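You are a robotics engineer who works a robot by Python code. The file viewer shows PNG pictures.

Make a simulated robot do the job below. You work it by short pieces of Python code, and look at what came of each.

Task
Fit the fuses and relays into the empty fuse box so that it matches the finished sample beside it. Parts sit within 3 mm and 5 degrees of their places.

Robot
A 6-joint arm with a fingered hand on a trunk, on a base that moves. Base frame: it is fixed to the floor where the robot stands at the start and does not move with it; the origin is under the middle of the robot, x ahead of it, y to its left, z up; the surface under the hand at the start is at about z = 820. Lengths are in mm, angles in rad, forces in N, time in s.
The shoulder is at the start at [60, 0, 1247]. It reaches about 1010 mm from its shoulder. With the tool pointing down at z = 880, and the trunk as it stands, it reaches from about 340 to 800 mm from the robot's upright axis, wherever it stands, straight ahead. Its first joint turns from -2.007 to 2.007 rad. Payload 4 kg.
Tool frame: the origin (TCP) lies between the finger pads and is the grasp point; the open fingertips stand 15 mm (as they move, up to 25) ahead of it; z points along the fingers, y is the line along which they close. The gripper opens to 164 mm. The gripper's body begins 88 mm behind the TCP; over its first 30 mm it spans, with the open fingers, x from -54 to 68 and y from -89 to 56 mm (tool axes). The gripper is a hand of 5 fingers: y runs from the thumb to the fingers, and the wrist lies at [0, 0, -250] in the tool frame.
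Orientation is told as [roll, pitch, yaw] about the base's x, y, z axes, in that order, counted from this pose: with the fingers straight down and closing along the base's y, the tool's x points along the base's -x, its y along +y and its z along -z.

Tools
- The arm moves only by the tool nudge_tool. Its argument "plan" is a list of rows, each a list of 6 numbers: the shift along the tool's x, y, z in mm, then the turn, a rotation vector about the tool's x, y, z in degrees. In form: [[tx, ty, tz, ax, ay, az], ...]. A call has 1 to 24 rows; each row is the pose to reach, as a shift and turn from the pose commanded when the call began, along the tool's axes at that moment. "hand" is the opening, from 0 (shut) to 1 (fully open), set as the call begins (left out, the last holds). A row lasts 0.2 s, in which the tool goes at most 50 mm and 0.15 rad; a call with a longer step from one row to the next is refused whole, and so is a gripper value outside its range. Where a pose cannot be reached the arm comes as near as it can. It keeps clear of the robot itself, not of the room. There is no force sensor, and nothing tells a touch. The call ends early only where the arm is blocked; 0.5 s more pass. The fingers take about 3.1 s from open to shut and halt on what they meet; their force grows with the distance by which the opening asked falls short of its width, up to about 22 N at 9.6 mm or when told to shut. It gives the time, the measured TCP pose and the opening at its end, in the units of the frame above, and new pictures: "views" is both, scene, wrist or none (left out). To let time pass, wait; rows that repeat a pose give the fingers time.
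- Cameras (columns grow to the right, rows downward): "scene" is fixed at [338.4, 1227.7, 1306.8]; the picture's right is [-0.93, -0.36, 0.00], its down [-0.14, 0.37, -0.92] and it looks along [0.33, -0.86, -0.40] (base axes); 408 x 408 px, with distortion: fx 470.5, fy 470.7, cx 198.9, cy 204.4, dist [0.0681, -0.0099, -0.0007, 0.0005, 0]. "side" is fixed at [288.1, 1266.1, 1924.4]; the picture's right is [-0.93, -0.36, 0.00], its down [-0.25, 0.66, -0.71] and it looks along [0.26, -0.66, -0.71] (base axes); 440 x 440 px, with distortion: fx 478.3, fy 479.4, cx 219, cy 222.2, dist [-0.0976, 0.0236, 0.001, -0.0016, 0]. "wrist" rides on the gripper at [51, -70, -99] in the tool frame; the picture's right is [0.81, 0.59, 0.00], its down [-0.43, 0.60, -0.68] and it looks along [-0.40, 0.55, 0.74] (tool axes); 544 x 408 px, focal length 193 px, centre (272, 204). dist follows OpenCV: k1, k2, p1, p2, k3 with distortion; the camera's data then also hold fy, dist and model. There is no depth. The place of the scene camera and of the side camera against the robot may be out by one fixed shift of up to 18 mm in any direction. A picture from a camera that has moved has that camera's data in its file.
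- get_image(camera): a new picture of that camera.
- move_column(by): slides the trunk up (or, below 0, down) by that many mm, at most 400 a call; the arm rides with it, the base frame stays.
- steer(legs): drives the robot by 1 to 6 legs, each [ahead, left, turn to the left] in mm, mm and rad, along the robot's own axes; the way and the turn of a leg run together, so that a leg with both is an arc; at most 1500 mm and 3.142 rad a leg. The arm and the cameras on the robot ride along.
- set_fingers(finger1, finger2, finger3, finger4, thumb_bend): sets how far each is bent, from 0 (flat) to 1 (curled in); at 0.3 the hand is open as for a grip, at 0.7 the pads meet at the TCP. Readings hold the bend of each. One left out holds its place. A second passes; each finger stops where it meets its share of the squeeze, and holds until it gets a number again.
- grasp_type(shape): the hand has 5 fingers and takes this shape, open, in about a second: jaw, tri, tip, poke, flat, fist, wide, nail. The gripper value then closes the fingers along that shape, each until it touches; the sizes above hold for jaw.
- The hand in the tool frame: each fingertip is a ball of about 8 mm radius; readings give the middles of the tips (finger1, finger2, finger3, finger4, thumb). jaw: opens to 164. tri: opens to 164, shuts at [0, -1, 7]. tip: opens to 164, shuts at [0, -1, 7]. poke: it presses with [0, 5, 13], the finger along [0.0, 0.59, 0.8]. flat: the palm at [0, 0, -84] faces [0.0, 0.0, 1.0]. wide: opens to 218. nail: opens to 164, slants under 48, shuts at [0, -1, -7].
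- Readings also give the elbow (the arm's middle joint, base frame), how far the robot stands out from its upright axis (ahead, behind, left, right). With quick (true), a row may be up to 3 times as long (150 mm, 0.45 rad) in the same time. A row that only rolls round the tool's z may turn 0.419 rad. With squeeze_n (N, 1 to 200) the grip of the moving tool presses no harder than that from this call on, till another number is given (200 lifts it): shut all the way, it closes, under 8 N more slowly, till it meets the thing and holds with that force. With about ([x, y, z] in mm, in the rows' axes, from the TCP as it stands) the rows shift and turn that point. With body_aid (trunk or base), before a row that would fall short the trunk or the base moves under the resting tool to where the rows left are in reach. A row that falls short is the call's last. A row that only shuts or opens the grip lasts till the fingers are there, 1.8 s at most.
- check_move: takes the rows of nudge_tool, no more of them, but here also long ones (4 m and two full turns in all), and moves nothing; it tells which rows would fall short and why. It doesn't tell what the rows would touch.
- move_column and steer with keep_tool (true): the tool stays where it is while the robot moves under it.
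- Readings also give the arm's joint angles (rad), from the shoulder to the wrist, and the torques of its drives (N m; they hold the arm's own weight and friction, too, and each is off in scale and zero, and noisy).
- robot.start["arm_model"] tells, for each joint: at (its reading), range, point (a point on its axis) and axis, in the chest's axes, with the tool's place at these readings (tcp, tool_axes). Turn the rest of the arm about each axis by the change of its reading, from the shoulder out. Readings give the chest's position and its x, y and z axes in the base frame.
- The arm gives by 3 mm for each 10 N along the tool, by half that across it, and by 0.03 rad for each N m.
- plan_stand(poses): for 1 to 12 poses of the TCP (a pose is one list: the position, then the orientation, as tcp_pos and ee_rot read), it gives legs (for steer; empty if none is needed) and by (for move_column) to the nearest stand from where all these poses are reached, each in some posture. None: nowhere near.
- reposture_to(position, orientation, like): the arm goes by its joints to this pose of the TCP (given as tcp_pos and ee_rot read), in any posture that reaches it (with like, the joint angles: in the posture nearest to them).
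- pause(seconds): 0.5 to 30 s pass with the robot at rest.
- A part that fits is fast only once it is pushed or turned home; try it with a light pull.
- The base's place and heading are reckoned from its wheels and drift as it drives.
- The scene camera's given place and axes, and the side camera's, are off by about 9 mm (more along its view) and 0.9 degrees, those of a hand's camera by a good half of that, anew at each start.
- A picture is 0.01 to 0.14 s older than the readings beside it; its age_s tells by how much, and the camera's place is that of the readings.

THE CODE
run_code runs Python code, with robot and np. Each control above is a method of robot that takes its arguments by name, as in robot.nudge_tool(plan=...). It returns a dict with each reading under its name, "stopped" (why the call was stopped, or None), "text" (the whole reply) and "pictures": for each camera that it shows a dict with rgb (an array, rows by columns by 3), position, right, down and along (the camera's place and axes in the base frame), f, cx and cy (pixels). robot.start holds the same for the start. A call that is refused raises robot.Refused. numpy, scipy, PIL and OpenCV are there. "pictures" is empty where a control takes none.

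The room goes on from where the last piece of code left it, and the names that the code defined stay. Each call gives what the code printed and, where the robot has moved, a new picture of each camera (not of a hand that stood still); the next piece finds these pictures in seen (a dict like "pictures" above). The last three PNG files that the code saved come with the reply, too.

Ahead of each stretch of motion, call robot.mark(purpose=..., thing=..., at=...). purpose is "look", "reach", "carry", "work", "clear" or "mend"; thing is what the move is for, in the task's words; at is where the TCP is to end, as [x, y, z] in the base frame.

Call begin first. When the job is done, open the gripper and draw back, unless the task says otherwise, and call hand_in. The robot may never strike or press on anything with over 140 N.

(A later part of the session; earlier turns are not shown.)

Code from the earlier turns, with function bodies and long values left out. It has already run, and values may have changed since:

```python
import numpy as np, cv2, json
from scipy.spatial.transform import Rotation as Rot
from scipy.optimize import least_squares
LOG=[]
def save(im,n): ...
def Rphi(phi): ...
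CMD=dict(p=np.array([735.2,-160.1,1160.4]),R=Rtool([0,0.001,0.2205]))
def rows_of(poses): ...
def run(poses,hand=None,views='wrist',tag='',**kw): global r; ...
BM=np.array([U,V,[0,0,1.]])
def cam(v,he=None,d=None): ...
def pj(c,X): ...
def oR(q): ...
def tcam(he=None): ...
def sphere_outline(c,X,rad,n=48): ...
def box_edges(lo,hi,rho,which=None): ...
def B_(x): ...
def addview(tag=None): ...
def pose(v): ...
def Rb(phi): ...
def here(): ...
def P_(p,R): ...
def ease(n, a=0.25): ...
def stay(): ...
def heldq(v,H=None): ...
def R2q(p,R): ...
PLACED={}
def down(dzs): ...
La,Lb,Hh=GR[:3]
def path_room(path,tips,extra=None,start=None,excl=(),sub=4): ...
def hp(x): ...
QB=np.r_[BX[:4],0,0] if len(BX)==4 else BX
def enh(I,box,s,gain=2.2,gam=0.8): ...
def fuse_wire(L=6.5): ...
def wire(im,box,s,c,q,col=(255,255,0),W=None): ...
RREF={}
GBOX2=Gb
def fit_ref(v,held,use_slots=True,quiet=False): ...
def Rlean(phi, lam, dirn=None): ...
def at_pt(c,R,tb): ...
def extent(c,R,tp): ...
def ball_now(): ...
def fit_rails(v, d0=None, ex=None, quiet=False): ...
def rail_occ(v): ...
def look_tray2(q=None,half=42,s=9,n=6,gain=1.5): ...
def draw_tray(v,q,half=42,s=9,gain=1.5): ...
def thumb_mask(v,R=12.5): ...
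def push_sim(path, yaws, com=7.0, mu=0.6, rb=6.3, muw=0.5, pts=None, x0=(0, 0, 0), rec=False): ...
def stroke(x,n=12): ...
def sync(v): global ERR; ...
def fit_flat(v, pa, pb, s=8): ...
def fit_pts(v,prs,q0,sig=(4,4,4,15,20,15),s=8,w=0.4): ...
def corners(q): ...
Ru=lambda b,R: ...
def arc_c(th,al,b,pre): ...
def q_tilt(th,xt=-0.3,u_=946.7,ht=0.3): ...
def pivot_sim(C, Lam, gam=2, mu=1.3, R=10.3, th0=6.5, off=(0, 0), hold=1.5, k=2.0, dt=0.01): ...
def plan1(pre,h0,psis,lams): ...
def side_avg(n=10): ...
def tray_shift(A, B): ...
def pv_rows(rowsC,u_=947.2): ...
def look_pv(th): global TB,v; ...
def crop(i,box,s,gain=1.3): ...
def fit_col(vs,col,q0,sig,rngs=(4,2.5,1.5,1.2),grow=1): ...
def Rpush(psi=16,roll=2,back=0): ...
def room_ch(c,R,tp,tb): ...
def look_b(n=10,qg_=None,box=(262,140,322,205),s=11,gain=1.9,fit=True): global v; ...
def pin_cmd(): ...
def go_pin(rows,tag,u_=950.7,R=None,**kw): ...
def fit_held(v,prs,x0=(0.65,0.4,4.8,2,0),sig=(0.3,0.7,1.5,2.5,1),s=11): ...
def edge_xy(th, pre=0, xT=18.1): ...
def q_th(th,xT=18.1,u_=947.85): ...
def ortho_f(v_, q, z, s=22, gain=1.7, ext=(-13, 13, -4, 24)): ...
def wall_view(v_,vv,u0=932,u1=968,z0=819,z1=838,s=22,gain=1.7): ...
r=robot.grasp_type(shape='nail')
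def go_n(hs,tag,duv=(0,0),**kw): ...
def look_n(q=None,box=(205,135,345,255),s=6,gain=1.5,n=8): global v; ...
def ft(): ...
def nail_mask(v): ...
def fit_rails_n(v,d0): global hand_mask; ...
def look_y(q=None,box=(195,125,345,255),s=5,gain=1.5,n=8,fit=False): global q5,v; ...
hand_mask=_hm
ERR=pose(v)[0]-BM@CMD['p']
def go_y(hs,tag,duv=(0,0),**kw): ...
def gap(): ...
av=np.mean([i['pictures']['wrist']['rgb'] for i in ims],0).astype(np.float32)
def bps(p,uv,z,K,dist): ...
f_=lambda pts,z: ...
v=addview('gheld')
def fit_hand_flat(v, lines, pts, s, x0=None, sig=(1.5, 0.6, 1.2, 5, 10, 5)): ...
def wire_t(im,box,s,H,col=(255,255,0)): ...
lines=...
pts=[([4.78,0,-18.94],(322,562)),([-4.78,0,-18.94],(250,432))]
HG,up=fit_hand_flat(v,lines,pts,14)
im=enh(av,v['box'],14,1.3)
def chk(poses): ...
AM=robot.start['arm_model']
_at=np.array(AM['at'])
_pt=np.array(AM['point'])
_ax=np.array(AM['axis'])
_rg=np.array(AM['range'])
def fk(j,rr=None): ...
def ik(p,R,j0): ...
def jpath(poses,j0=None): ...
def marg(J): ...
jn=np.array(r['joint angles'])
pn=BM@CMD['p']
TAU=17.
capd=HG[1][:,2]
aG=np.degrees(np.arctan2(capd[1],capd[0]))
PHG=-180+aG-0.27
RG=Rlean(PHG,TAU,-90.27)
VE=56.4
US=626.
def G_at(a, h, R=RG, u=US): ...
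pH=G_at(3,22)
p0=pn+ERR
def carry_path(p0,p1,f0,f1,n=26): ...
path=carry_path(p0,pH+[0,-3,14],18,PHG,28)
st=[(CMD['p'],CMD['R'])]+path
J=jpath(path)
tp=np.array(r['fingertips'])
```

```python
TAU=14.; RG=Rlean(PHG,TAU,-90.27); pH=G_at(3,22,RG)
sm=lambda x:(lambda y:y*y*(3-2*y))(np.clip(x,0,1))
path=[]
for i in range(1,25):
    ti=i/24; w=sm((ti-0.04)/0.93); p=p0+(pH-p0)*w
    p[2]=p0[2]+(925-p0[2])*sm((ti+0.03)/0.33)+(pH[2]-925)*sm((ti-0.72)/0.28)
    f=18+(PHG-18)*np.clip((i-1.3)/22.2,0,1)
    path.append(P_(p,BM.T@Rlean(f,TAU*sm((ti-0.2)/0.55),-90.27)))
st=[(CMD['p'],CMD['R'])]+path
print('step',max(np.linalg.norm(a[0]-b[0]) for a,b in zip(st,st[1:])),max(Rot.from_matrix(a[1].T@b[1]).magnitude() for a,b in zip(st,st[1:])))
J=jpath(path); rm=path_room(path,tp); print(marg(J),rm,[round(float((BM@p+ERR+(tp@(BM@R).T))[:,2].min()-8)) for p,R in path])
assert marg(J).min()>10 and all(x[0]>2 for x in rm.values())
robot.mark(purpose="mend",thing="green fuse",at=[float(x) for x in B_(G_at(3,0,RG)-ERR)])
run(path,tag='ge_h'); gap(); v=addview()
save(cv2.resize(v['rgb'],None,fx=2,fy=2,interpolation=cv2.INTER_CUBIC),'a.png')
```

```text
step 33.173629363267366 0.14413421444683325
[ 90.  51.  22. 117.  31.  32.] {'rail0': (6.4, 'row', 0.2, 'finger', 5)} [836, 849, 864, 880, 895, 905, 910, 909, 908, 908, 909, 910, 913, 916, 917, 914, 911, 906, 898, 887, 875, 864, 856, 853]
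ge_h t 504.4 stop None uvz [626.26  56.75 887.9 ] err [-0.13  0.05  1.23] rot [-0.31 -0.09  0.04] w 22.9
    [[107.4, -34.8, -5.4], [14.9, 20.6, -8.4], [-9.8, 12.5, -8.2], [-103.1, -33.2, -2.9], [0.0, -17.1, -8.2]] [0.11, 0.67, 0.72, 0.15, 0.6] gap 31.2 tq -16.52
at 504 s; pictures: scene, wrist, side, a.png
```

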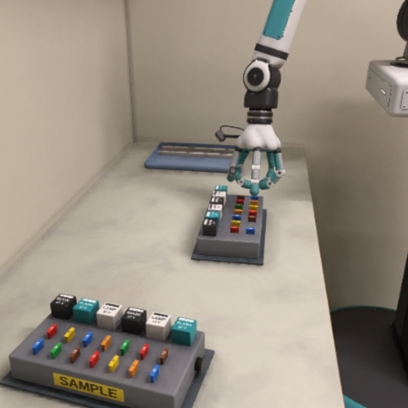

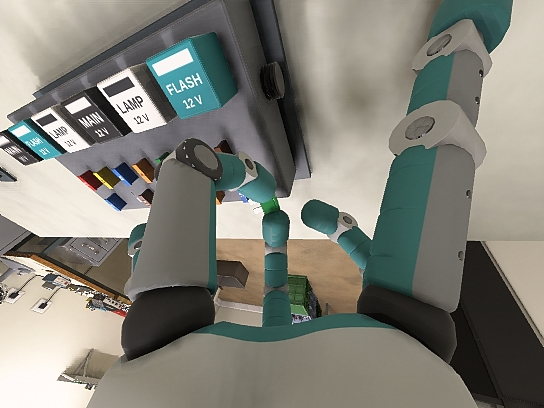

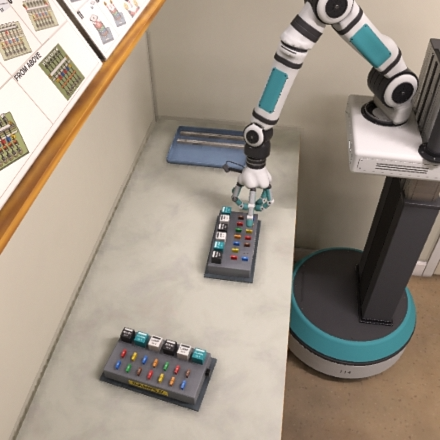

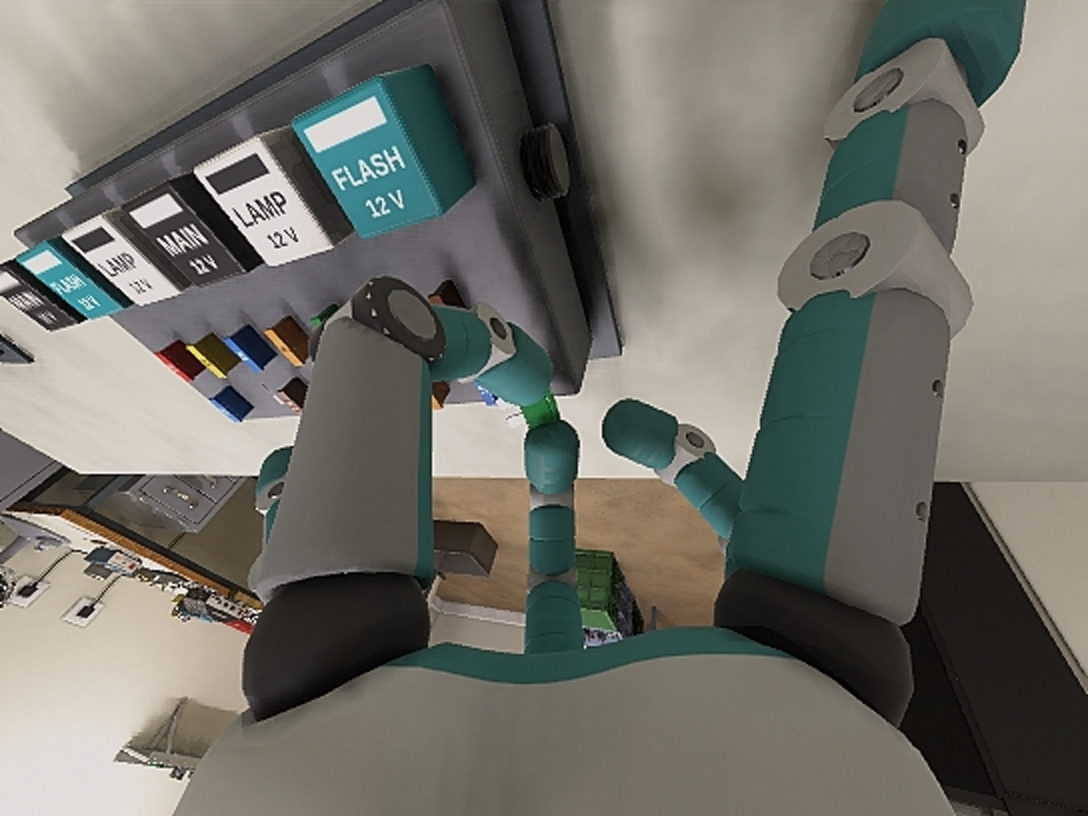

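```python
def avg(n=4): return np.mean([robot.get_image(camera='wrist')['pictures']['wrist']['rgb'] for _ in range(n)],0).astype(np.float32)
v['img']=avg(); v['mask']=nail_mask(v)|hand_mask(v,2)
fit_ref(v,('F+',heldq(v,HG)),use_slots=False)
def boxwire():
    W=[]; g=GBOX2
    for e in box_edges([g[0],g[2],-39],[g[1],g[3],0],0): W.append((e[0],e[1]))
    return W
def scene_wire(v,box,s,gain=1.4,img=None):
    im=enh(v['img'] if img is None else img,np.array(box),s,gain); c=cam(v); box=np.array(box)
    W=[]
    for a,b in boxwire():
        for t0 in np.arange(0,1,0.05):
            A,B=a+(b-a)*t0,a+(b-a)*(t0+0.03)
            if min((((np.array([A,B])@oR(QB).T+QB[:3])-c[0])@c[1].T)[:,2])>15: W.append((A,B))
    im=wire(im,box,s,c,QB,(255,255,0),W=W)
    for k_,(kk,q_) in PLACED.items():
        if ((q_[:3]-c[0])@c[1].T)[2]<25: continue
        if kk=='F': im=wire(im,box,s,c,q_,(0,255,255),W=fuse_wire()[:12])
        else: im=wire(im,box,s,c,RREF[k_],(255,0,255),W=[(e[0],e[1]) for e in box_edges([-La,-Lb,-0.01],[La,Lb,0],0)])
    return im
im=scene_wire(v,[130,0,330,230],4.5); save(im,'a.png')
v['box']=np.array([232,172,302,238]); save(wire_t(enh(v['img'],v['box'],12,1.3),v['box'],12,HG),'b.png')
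print(heldq(v,HG))
```

```text
ref: slots 0 pts 1128 d [-0.   -0.54  0.26] sig [0.04 0.09 0.14] err [-0.43 -0.81  1.95] [-0.34 -0.05 -0.01]
[ 626.02   54.13  889.73 -179.29  -76.39    1.31]
at 504 s; pictures: a.png, b.png
```

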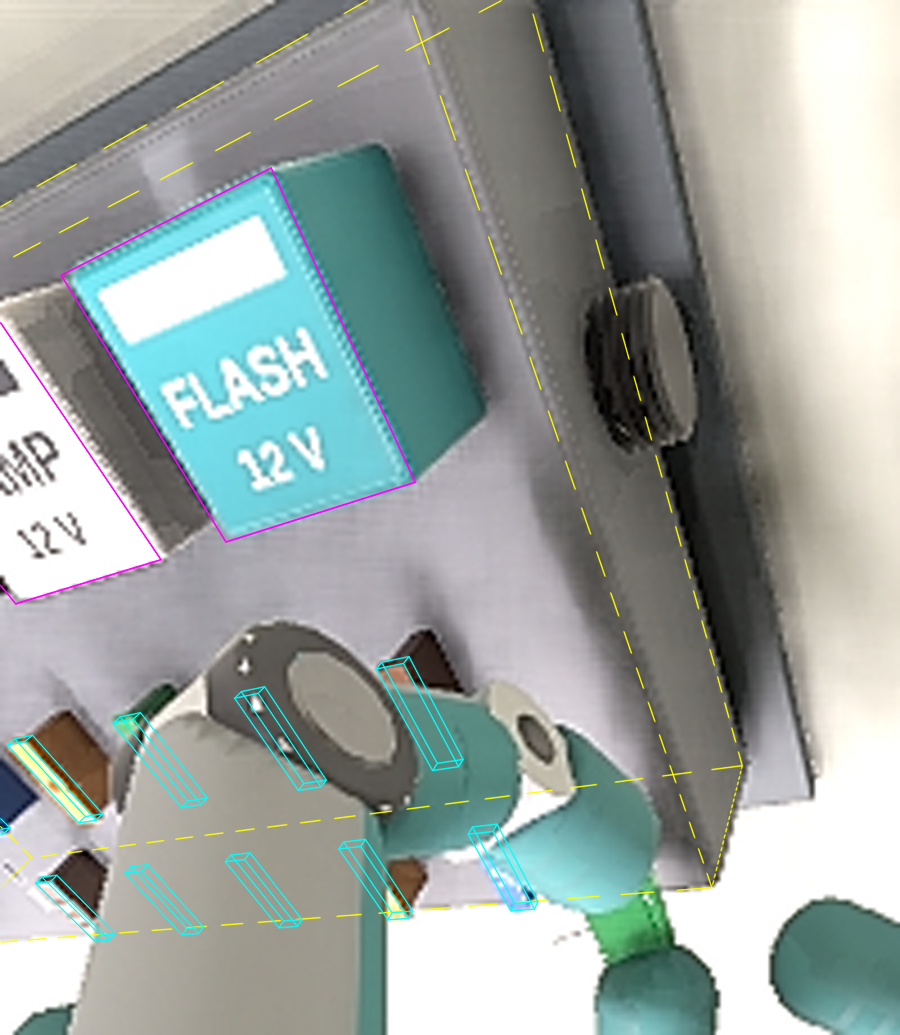

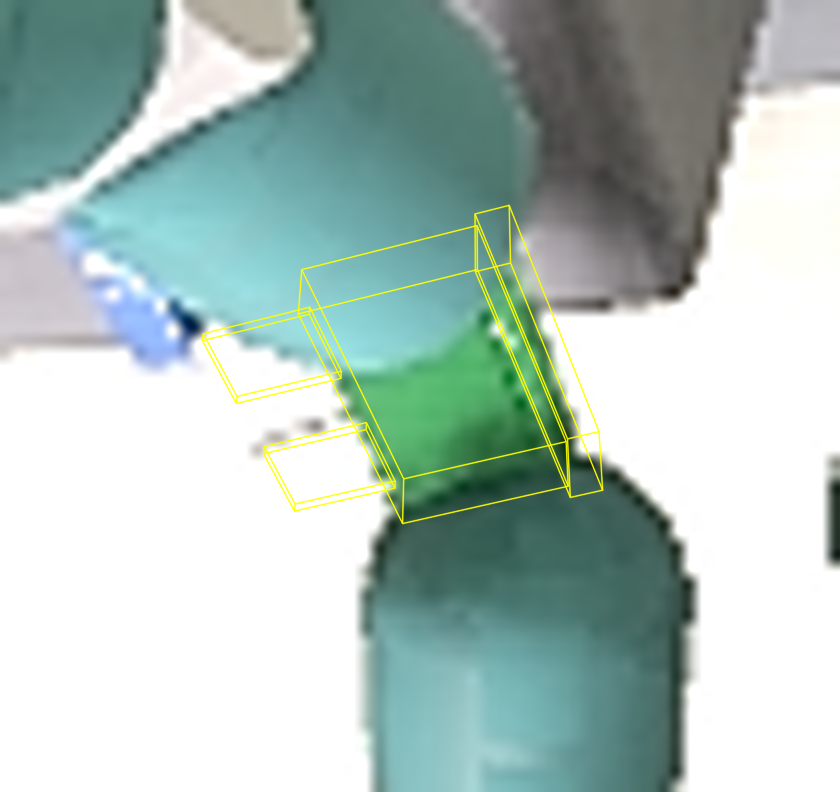

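```python
run(down([8,15,19.5,21.6,22.3]),tag='ge_d'); gap(); v=addview(); v['img']=avg(); v['mask']=nail_mask(v)|hand_mask(v,2)
fit_ref(v,('F+',heldq(v,HG)),use_slots=False); print(heldq(v,HG))
v['box']=np.array([232,162,312,238]); im=enh(v['img'],v['box'],12,1.3); save(im,'a.png'); save(wire_t(scene_wire(v,v['box'],12,1.3),v['box'],12,HG,(255,128,0)),'b.png')
```

```text
ge_d t 505.7 stop None uvz [625.48  56.   866.8 ] err [-0.91 -0.7   2.43] rot [-0.31 -0.09  0.15] w 23.5
    [[107.4, -34.8, -5.4], [14.9, 20.6, -8.4], [-9.8, 12.5, -8.2], [-103.1, -33.2, -2.9], [0.0, -17.1, -8.2]] [0.11, 0.67, 0.72, 0.15, 0.6] gap 31.2 tq -15.68
 ref: slots 0 pts 1042 d [ 0.06 -0.93  0.86] sig [0.03 0.09 0.11] err [-1.23 -0.79  2.79] [-0.32 -0.08  0.16]
[ 625.23   54.16  868.27 -179.09  -76.37    1.34]
at 506 s; pictures: scene, wrist, side, a.png, b.png
```

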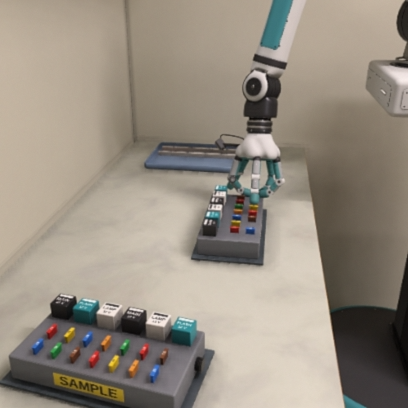

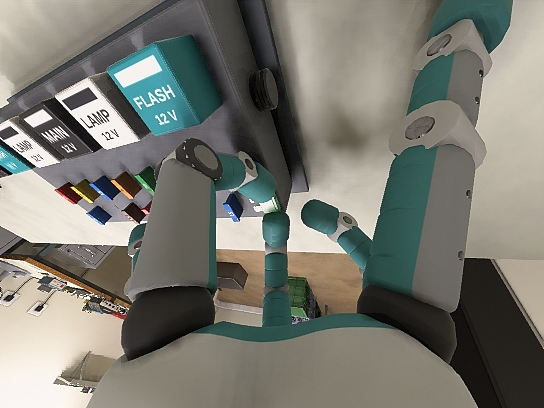

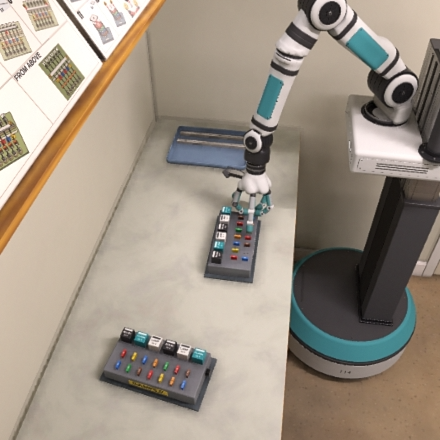

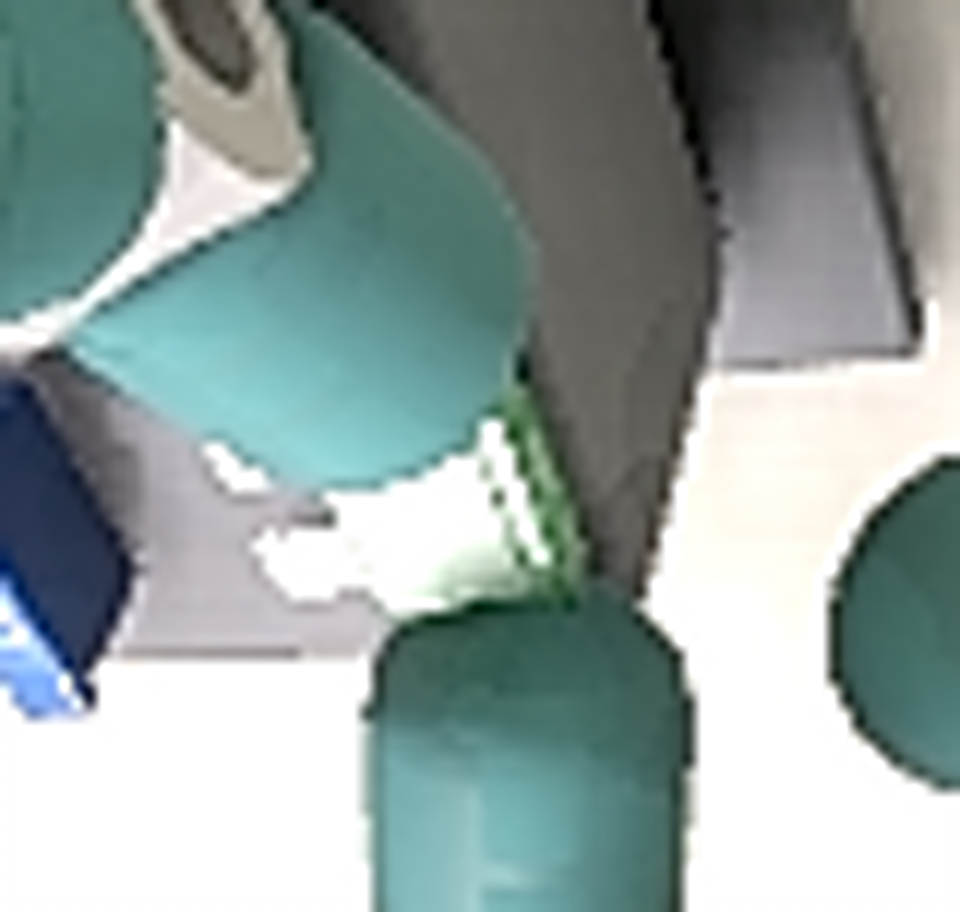

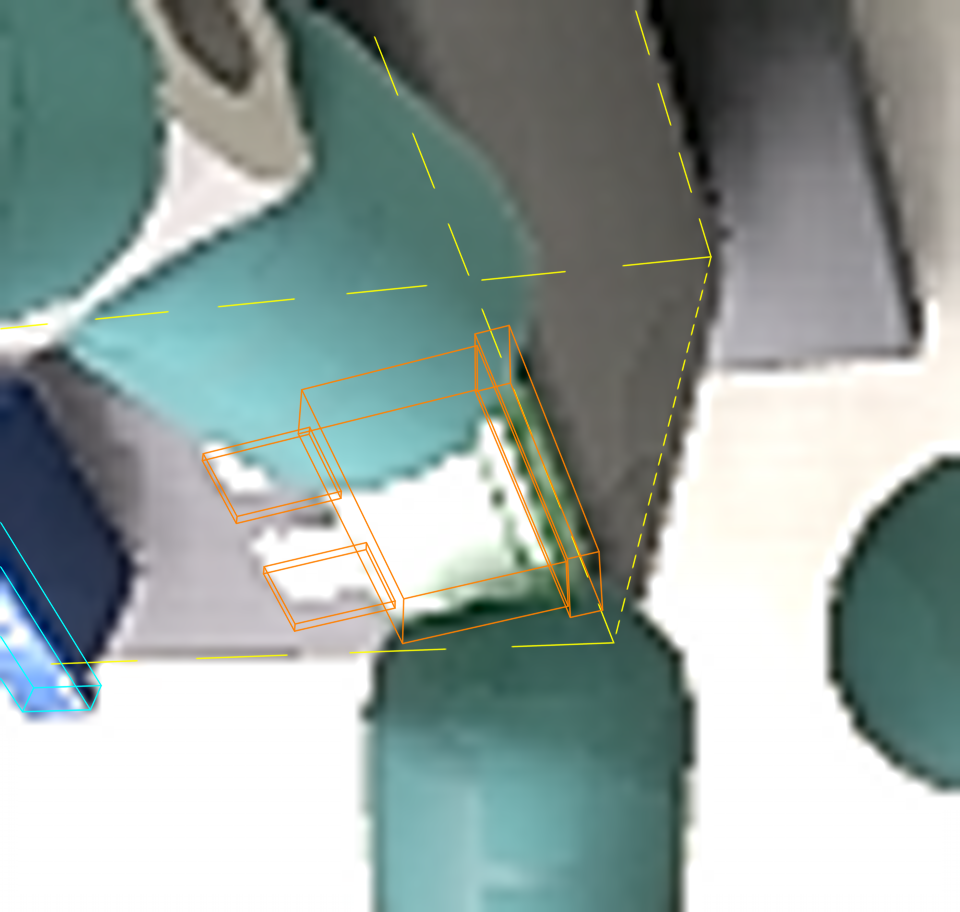

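```python
robot.mark(purpose="mend",thing="green fuse",at=[float(x) for x in CMD['p']+B_([0,-6,30])])
run(stay()*3,hand=0.21,tag='ge_r',squeeze_n=200); gap(); v=addview(); v['img']=avg()
v['box']=np.array([232,162,312,238]); save(enh(v['img'],v['box'],12,1.0),'a.png')
```

```text
ge_r t 507.6 stop None uvz [623.51  56.34 864.6 ] err [-2.88 -0.36  0.23] rot [-0.31 -0.09  0.15] w 35.3
    [[106.2, -35.2, -6.7], [15.7, 21.0, -8.6], [-13.3, 19.7, -8.7], [-110.8, -36.7, -8.2], [0.5, -23.0, -8.8]] [0.1, 0.67, 0.69, 0.08, 0.56] gap 44.9 tq -17.08
at 508 s; pictures: scene, wrist, side, a.png
```

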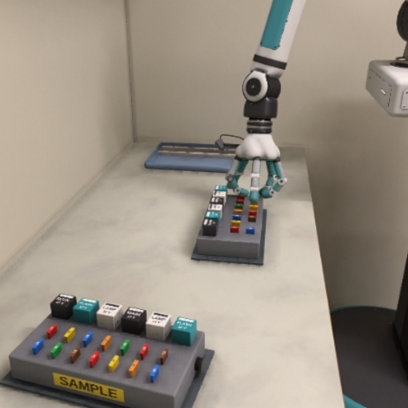

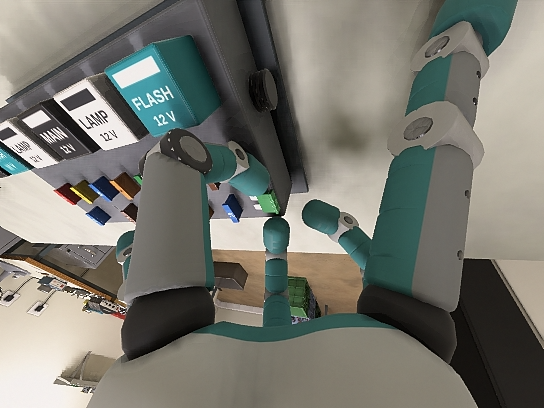

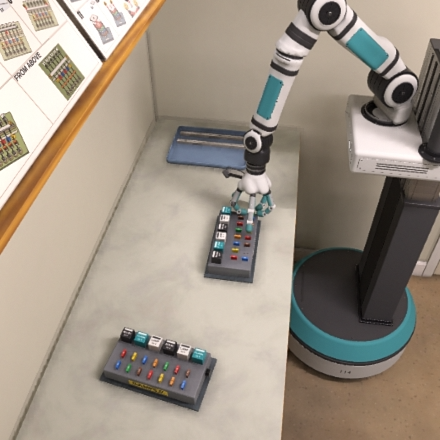

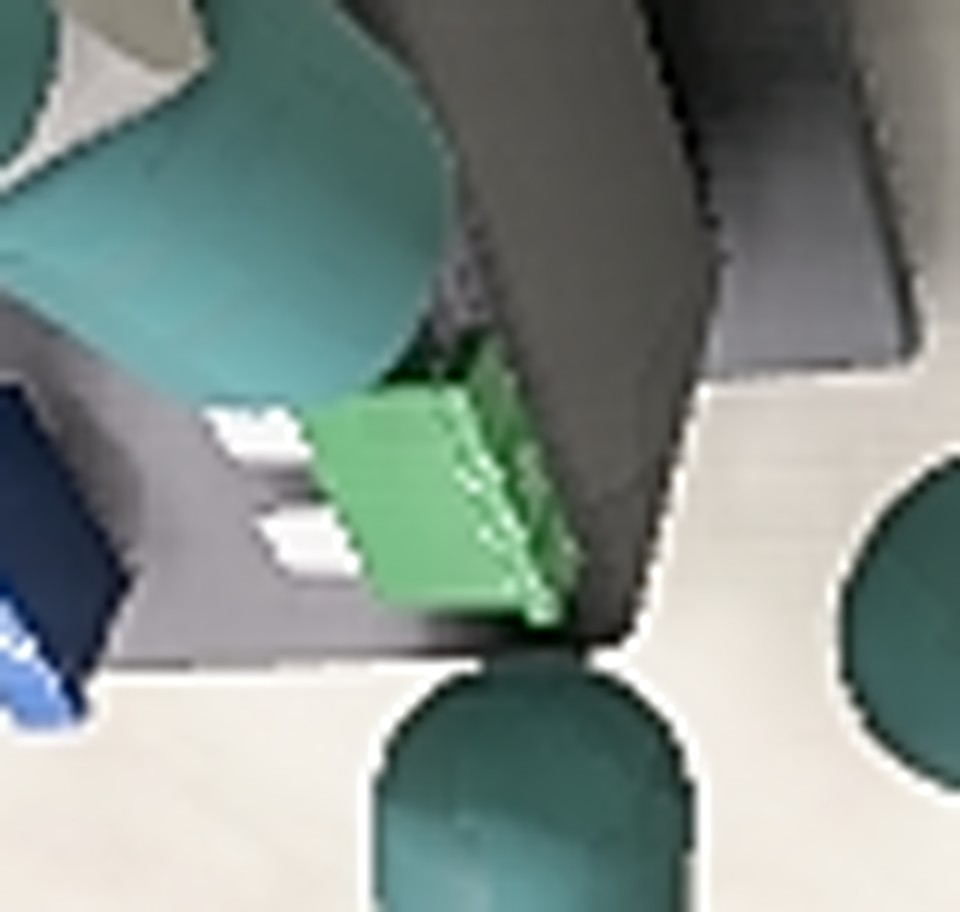

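```python
v['mask']=nail_mask(v)|hand_mask(v,2); q0=np.array([623,55.5,867.3,-180,-92.5,0])
fit_ref(v,('F+',q0),use_slots=False)
def lying(u,vv,yaw=0,theta=2.5,z=None):
    # cap toward -v; theta: cap raised; returns q with cap-top centre
    Rf=Rot.from_euler('z',yaw,degrees=True).as_matrix()@Rot.from_euler('x',90-theta,degrees=True).as_matrix()
    return R2q(np.array([u,vv,867.5 if z is None else z]),Rf)
def fit_ly(v,prs,s,x0,sig=(4,4,10,1.0,0.3)):
    X=np.array([a for a,b in prs],float); U_=np.array([v['box'][:2]+np.array(b)/s-.5 for a,b in prs]); c=cam(v); x0=np.array(x0,float)
    def f(x): q=lying(*x); return np.r_[((pj(c,X@oR(q).T+q[:3])-U_)/0.45).ravel(),(x-x0)/sig]
    s_=least_squares(f,x0); print('u,v,yaw,theta,z',s_.x.round(2),(s_.fun[:-5]*.45).round(1),np.sqrt(np.diag(np.linalg.pinv(s_.jac.T@s_.jac))).round(2)); return s_.x
# fuse x=+u, y=up
prs=[([9.3,2.45,0],(462,385)),([-9.3,2.45,0],(560,618)),([9.3,-2.45,0],(495,338)),([-8.9,1.85,-12.44],(385,603)),([-2.18,0,-18.94],(255,515)),([-7.38,0,-18.94],(288,572)),([7.38,0,-18.94],(203,410)),([2.18,0,-18.94],(232,460))]
xG=fit_ly(v,prs,12,[623,55.5,0,2.5,867.5]); qG=lying(*xG)
W2=fuse_wire()+[(a*[-1,1,1],b*[-1,1,1]) for a,b in fuse_wire()[-12:]]
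save(wire(scene_wire(v,v['box'],12,1.0),v['box'],12,cam(v),qG,(255,128,0),W=W2),'a.png')
T3=np.array([[rr_['gripper_width']]+[x for i in(0,1,2,3,4) for x in rr_['fingertips'][i]] for t_,rr_,_ in LOG if rr_.get('shape')=='tri' and rr_['gripper_width']>9])
for lo,hi in((9,14),(14,18),(18,21),(21,24),(24,30),(30,45),(45,70),(70,200)):
    m=(T3[:,0]>=lo)&(T3[:,0]<hi)
    if m.any(): print(m.sum(),T3[m].mean(0).round(1))
import re
print([ (t_,rr_['gripper_width']) for t_,rr_,_ in LOG[-12:]])
```

```text
ref: slots 0 pts 1048 d [ 0.8  -0.7   0.67] sig [0.03 0.08 0.11] err [-1.23 -1.08  2.12] [-0.31 -0.04  0.14]
u,v,yaw,theta,z [624.6   55.89   0.31   2.97 867.39] [ 0.4  0.4  0.3  0.1 -0.4 -0.6 -0.4  0.5  0.3 -0.   0.1  0.  -0.3 -0.7  0.   0.4] [0.33 0.23 0.66 0.68 0.29]
4 [ 11.4  97.  -32.1  -0.2   7.8  10.    6.4  -7.8   9.2   6.  -97.5 -31.7   0.6  -0.5 -11.5   5.7]
17 [  16.4  106.4  -34.6   -5.8    9.2   11.7    5.9   -9.    11.7    5.9 -102.2  -33.3   -2.8   -0.   -14.9    5.9]
15 [  20.2  112.   -36.1  -10.1   10.9   15.2    6.9  -10.9   14.8    6.7 -111.9  -36.5  -10.5   -0.1  -18.5    6.9]
18 [  21.7  106.3  -34.8   -6.4   12.    15.8    7.   -11.5   11.7    5.1 -107.5  -35.    -7.2   -0.   -16.4    5.2]
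29 [ 27.7  92.6 -30.4   3.1  13.3  16.3   6.2 -10.6  14.7   4.5 -91.9 -30.    3.7  -0.2 -18.9   4.8]
4 [  37.8  104.5  -34.    -4.6   12.6   20.8    5.4  -12.9   20.8    5.4 -103.8  -33.1   -4.    -0.   -26.     6.3]
18 [  46.2  110.7  -35.9   -9.6   18.5   24.9    6.6  -17.9   25.     6.5 -110.8  -35.9   -9.    -0.2  -30.9    6.6]
1 [ 164.   112.3  -35.8   -9.6   53.5   72.2    7.1  -52.5   72.8    6.5 -111.8  -36.    -9.8    0.1  -90.1    6.9]
[('g2_n2', 99.1), ('g2_n3', 70.9), ('g2_n4', 69.9), ('g2_n6', 60.7), ('g2_d4', 49.2), ('g2_d5', 49.2), ('g2_y1', 48.5), ('g2_y2', 24.6), ('g2_y4', 22.9), ('ge_h', 22.9), ('ge_d', 23.5), ('ge_r', 35.3)]
at 508 s; pictures: a.png
```

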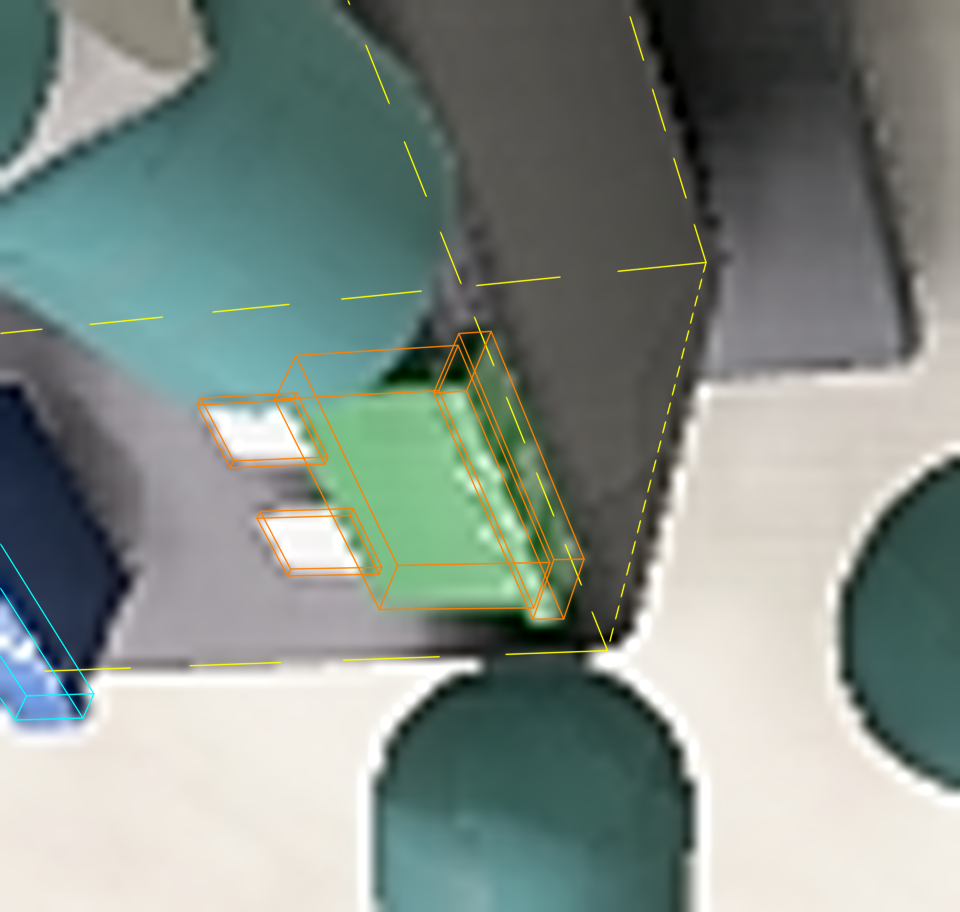

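```python
VE=54.4; YB=-0.27
def RE(rho,dphi=0): return Rlean(-90+YB+dphi,rho,-90+YB+dphi)
pa=BM@CMD['p']+ERR; pb=np.array([624.6,28,912]); path=[]
n=13
for i in range(1,n+1):
    ti=i/n; w=sm((ti-0.12)/0.88); p=pa+(pb-pa)*w; p[2]=pa[2]+(pb[2]-pa[2])*sm((ti+0.04)/0.55)
    w2=np.clip((i-2)/(n-2),0,1); f=PHG+(-90+YB-PHG)*w2
    path.append(P_(p,BM.T@Rlean(f,TAU+(48-TAU)*w2,-90.27)))
st=[(CMD['p'],CMD['R'])]+path
print('step',max(np.linalg.norm(a[0]-b[0]) for a,b in zip(st,st[1:])),max(Rot.from_matrix(a[1].T@b[1]).magnitude() for a,b in zip(st,st[1:])))
tp=np.array(r['fingertips']); J=jpath(path); rm=path_room(path,tp); print(marg(J),np.degrees(J[-1]).round(),rm)
print([round(float((BM@p+ERR+(tp@(BM@R).T))[:,2].min()-8)) for p,R in path],[(BM@p+ERR).round().tolist() for p,R in path[:4]])
topen=np.array([[112,-36,-10],[53,73,7],[-53,73,7],[-112,-36,-10],[0,-90,7.]])
print('open',(pb+topen@RE(48).T).round(),path_room(path[-1:],topen,start=path[-1]))
```

```text
step 9.90992056588997 0.1258227880938475
[90. 53. 18. 82. 32. 35.] [ -0.  44.   0. 127.  82.  49.  12.] {'box': (1.7, 'row', 0.2, 'finger', 5)}
[847, 855, 862, 871, 879, 886, 890, 895, 896, 895, 894, 894, 894] [[626.0, 55.0, 870.0], [626.0, 55.0, 878.0], [626.0, 54.0, 888.0], [626.0, 52.0, 897.0]]
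open [[737.  44. 945.]
 [677. -16. 853.]
 [571. -15. 853.]
 [513.  45. 945.]
 [625.  93. 974.]] {}
at 508 s; pictures: none, as the robot has not moved
```

```python
robot.mark(purpose="mend",thing="green fuse",at=[float(x) for x in B_(np.array([624.6,48,872])-ERR)])
run(path,tag='ge_up'); v=addview()
r=robot.grasp_type(shape='tri'); r['cmd']=(CMD['p'].copy(),CMD['R'].copy()); print(r['time'],r['stopped'],r['fingertips'])
v['img']=v['rgb'].astype(np.float32)
w_=robot.get_image(camera='wrist')['pictures']['wrist']; LOG.append(('ge_tri',r,w_)); v=addview(); v['img']=avg()
fit_ref(v,('F+',qG),use_slots=True)
u_=pj(cam(v),[qG[:3]])[0]; bx=np.r_[u_-[45,40],u_+[45,40]].astype(int); v['box']=bx; print(bx)
save(scene_wire(v,[0,0,544,330],2,1.1),'a.png'); save(wire(scene_wire(v,bx,10,1.1),bx,10,cam(v),qG,(255,128,0),W=W2),'b.png')
```

```text
ge_up t 510.7 stop None uvz [623.8  28.3 912. ] err [-1.3 -1.6  0.3] rot [ 0.01 -0.    0.14] w 34.6
511.6 None [[113.7, -36.8, -10.5], [51.8, 72.3, 6.9], [-52.0, 71.7, 6.9], [-112.3, -37.5, -9.6], [-0.1, -89.0, 7.0]]
 ref: slots 2 pts 603 d [ 0.45 -1.01 -0.75] sig [0.11 0.13 0.19] err [-0.81 -1.78 -0.02] [-0.18  0.15  0.07]
[239 133 329 213]
at 512 s; pictures: scene, wrist, side, a.png, b.png
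```

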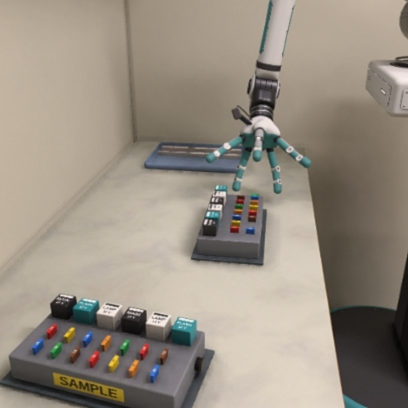

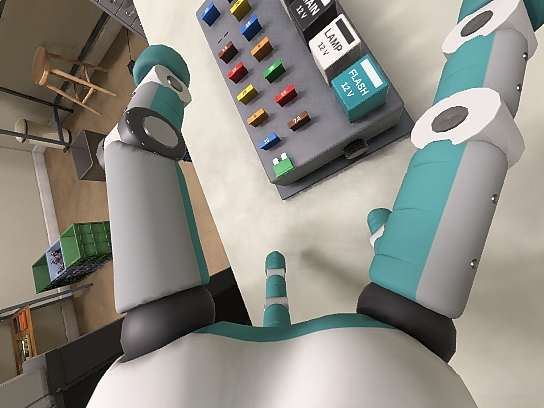

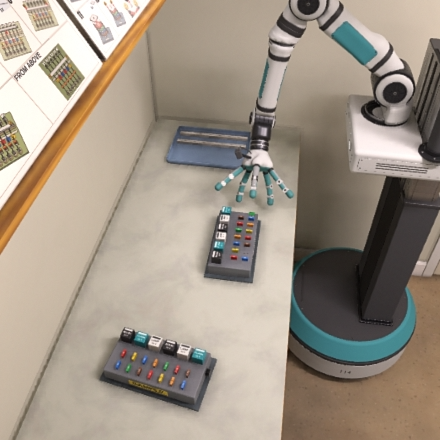

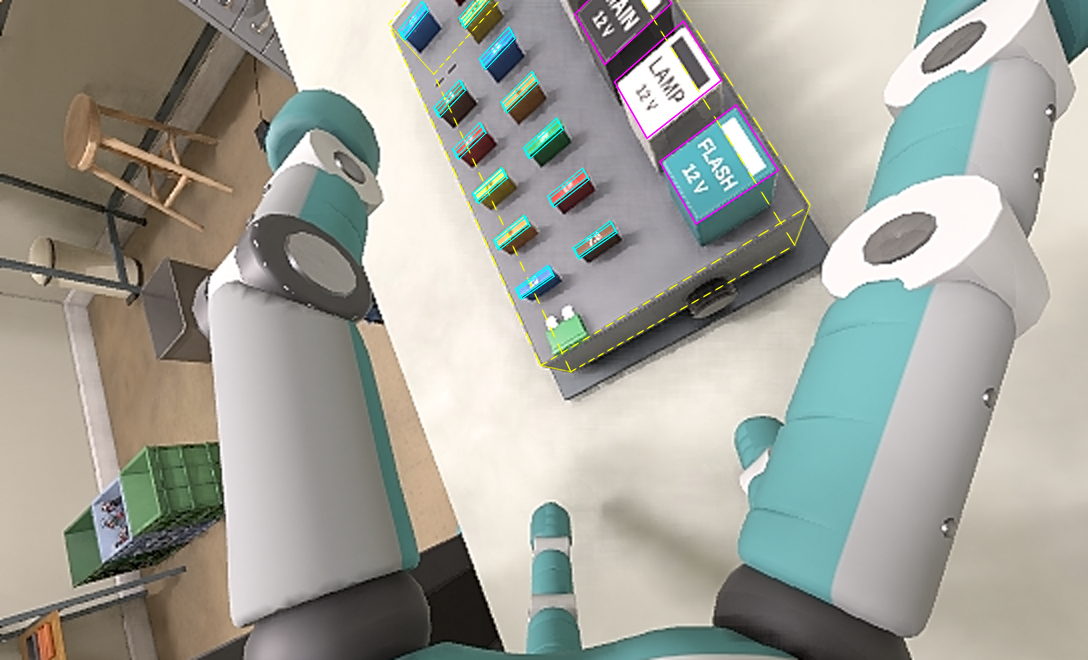

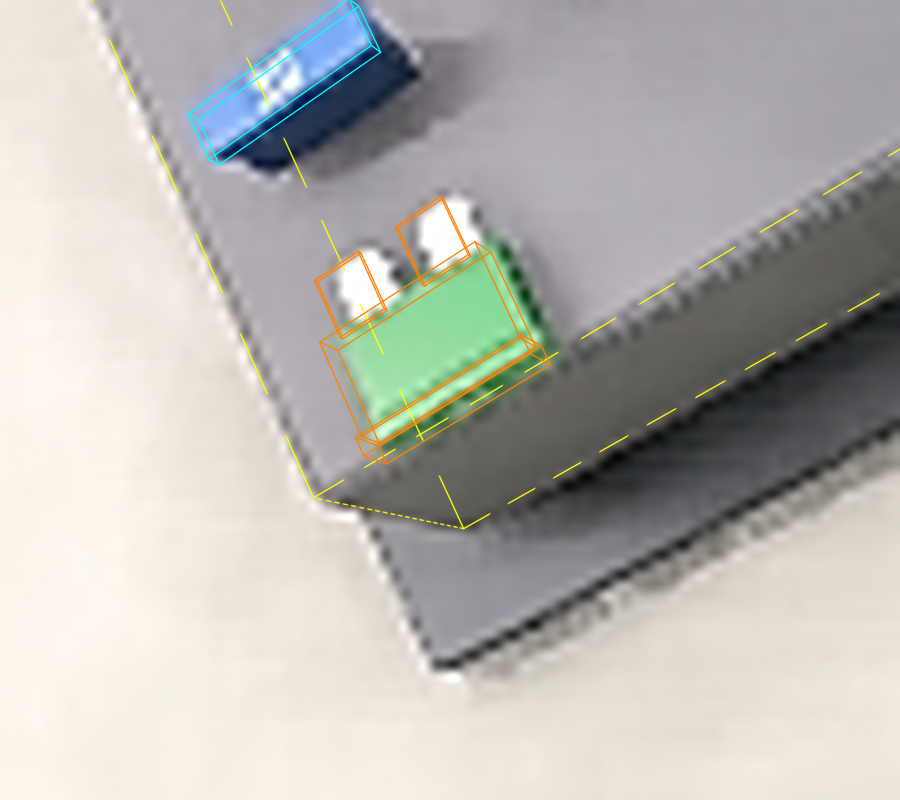

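```python
prs=[([9.3,2.45,0],(547,333)),([-9.3,2.45,0],(380,445)),([-8.9,1.85,-12.44],(336,347)),([8.9,1.85,-12.44],(490,250)),([-4.78,0,-18.94],(352,258)),([4.78,0,-18.94],(436,203))]
xG2=fit_ly(v,prs,10,[625,56,0,2.8,867.4],sig=(4,4,10,0.5,0.2))
xG=(np.array(xG)+xG2)/2; qG=lying(*xG); print(xG)
ERR[:]=[-0.8,-1.8,0.1]
TT=np.array([0,-19.8,6.9]); ZP=865+3.75+7.8
cH=np.array([xG[0],xG[1]+11-3,ZP+7]); pa=BM@CMD['p']+ERR; pb=cH-RE(48)@TT; print(pa,pb)
n=15; path=[P_(pa+(pb-pa)*np.array([s_,s_**1.5,s_]),BM.T@RE(48)) for s_ in ease(n,0.2)]
tpc=np.array([[112,-36,-10],[11.7,16.2,6.9],[-11.7,16.2,6.9],[-112,-36,-10],TT])
for i in(3,6,9,12,14):
    a=min(1,(i+1)*0.2/2.7); tp=topen+(tpc-topen)*a; print(i,path_room(path[i:i+1],tp,start=path[i]),((BM@path[i][0]+ERR)+tp[[1,4]]@RE(48).T).round(1).tolist())
run(path,hand=0.14,tag='gf_h'); ft(); v=addview(); v['img']=avg(); fit_ref(v,('F+',qG))
def tipsW(v): p,R=pose(v); return p+v['tips']@R.T
def show(v,q,bx=(232,130,322,230),s=9,g=1.1):
    bx=np.array(bx); v['box']=bx; a=enh(v['img'],bx,s,g); b=wire(scene_wire(v,bx,s,g),bx,s,cam(v),q,(255,128,0),W=W2)
    for X in tipsW(v)[[1,2,4]]:
        o=sphere_outline(cam(v),X,8); cv2.polylines(b,[((o-bx[:2]+.5)*s).round().astype(np.int32)],True,(255,0,0),1,cv2.LINE_AA)
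    save(a,'a.png'); save(b,'b.png'); print('tips',tipsW(v)[[1,2,4]].round(1).tolist())
show(v,qG)
```

```text
u,v,yaw,theta,z [626.44  55.59   1.56   2.97 867.37] [ 0.2  1.1  0.2  0.6 -0.1 -0.9  0.  -1.6 -0.1  0.5 -0.3  0.3] [0.25 0.2  0.91 0.49 0.2 ]
[625.52  55.74   0.93   2.97 867.38]
[624.3  28.1 911.8] [625.44  45.36 873.45]
3 {} [[665.1, -2.9, 857.4], [624.8, 81.2, 950.6]]
6 {} [[656.3, 9.3, 857.2], [625.0, 74.5, 929.4]]
9 {} [[647.4, 22.7, 857.0], [625.3, 69.0, 908.2]]
12 {} [[638.6, 36.8, 857.4], [625.5, 64.1, 887.6]]
14 {'box': (5.6, 'row', 0.2, 'finger', 2)} [[637.1, 39.6, 856.8], [625.5, 63.7, 883.6]]
gf_h t 517.9 stop None uvz [625.32  46.1  875.  ] err [-0.92 -1.06  1.65] rot [-0.04  0.23  0.08] w 24.3
   tips [[10.5, 15.9, 6.5], [-10.7, 15.7, 6.1], [-0.2, -19.3, 6.4]] [0.0, 0.65, 0.65, 0.0, 0.64] gap 36.8 tq -18.08
 ref: slots 2 pts 513 d [-0.34 -0.54 -1.42] sig [0.08 0.1  0.16] err [-0.84 -1.9  -0.08] [-0.21  0.19  0.01]
tips [[635.8, 39.4, 857.1], [614.6, 39.3, 857.6], [625.3, 63.0, 883.3]]
at 518 s; pictures: scene, wrist, side, a.png, b.png
```

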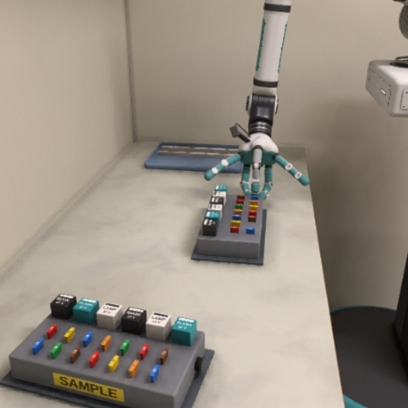

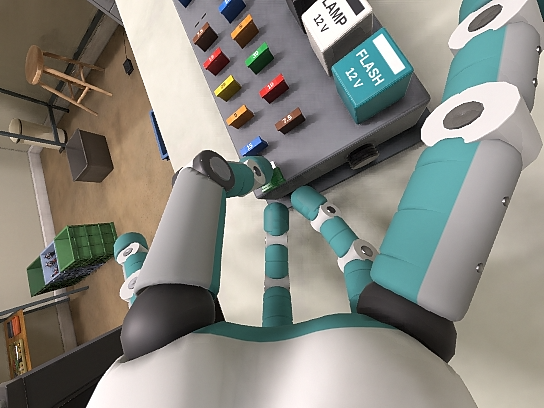

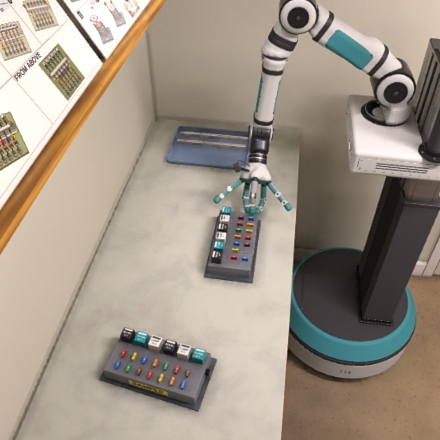

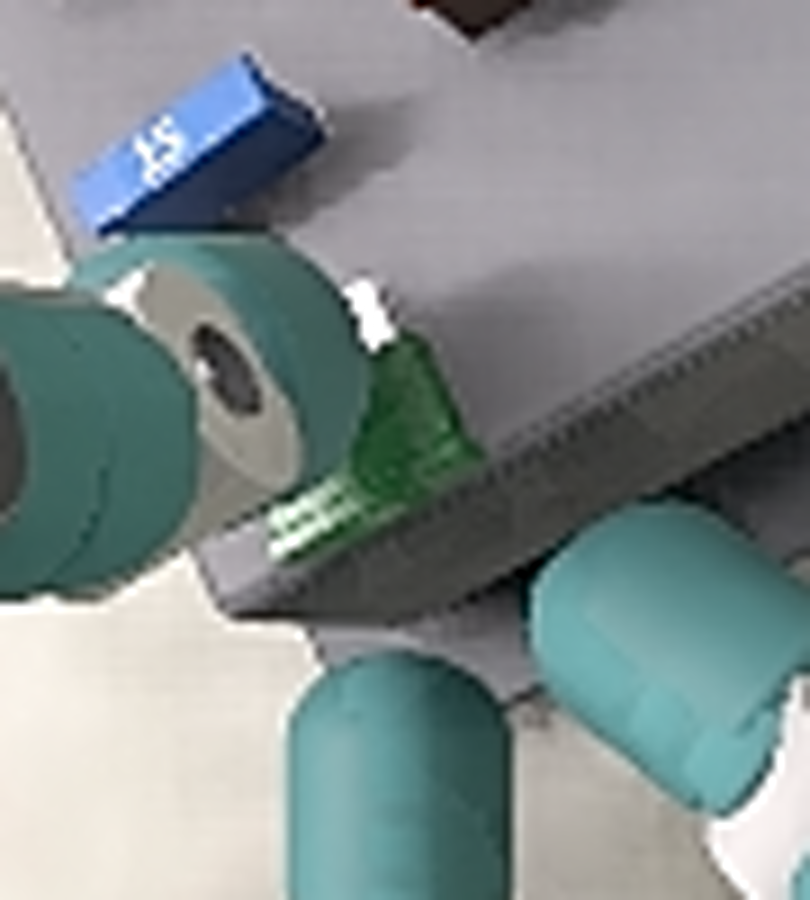

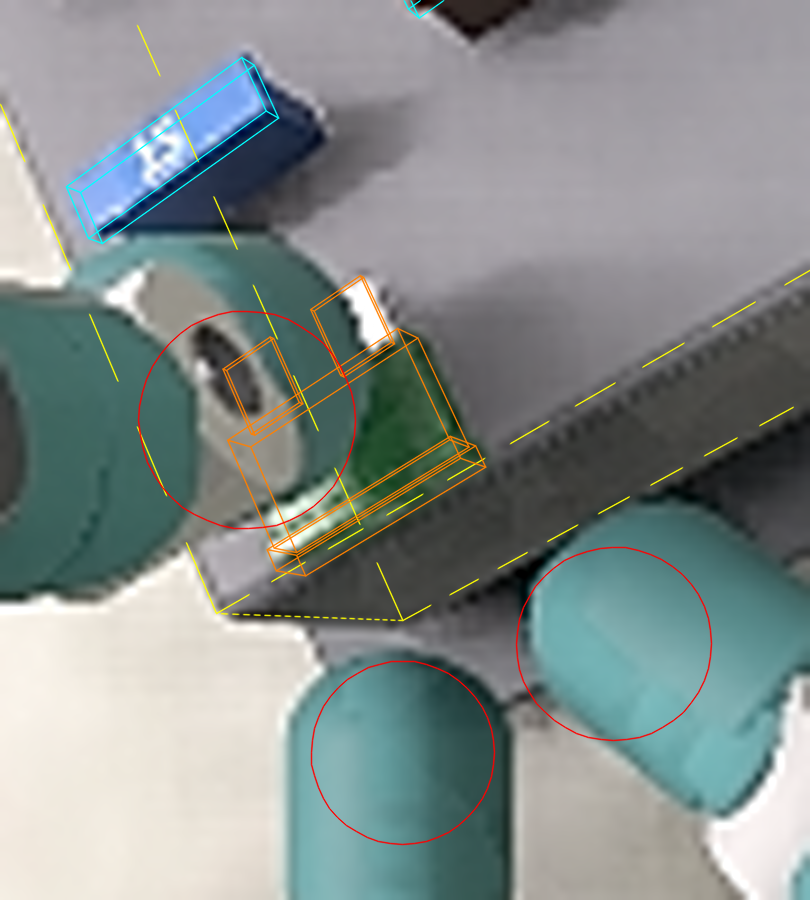

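```python
ERR[:]=[-0.84,-1.9,-0.08]; TT=np.array([-0.1,-19.4,6.5])
cP=np.array([625.6,67.1,874.5])
robot.mark(purpose="mend",thing="green fuse",at=[float(x) for x in at_pt(cP,RE(48),TT)[0]])
run([at_pt(cP+d,RE(48),TT) for d in([0,-2,7],[0,-0.3,4.5],[0,0,2.2],[0,0,0.8],[0,0,0])],tag='gf_p'); ft(); v=addview(); v['img']=avg(); fit_ref(v,('F+',qG)); show(v,qG)
```

```text
gf_p t 519.4 stop None uvz [625.44  50.79 865.  ] err [-1.01 -0.4   0.49] rot [ 0.01  0.06 -0.03] w 24.4
   tips [[10.5, 15.9, 6.5], [-10.7, 15.7, 6.1], [-0.1, -21.4, 7.5]] [0.0, 0.65, 0.65, 0.0, 0.64] gap 38.8 tq -16.85
 ref: slots 2 pts 474 d [ 0.03 -0.76 -0.19] sig [0.07 0.1  0.14] err [-0.78 -2.08  0.56] [-0.06  0.06 -0.03]
tips [[636.1, 43.2, 848.9], [614.9, 43.2, 849.3], [625.7, 69.0, 875.9]]
at 520 s; pictures: scene, wrist, side, a.png, b.png
```

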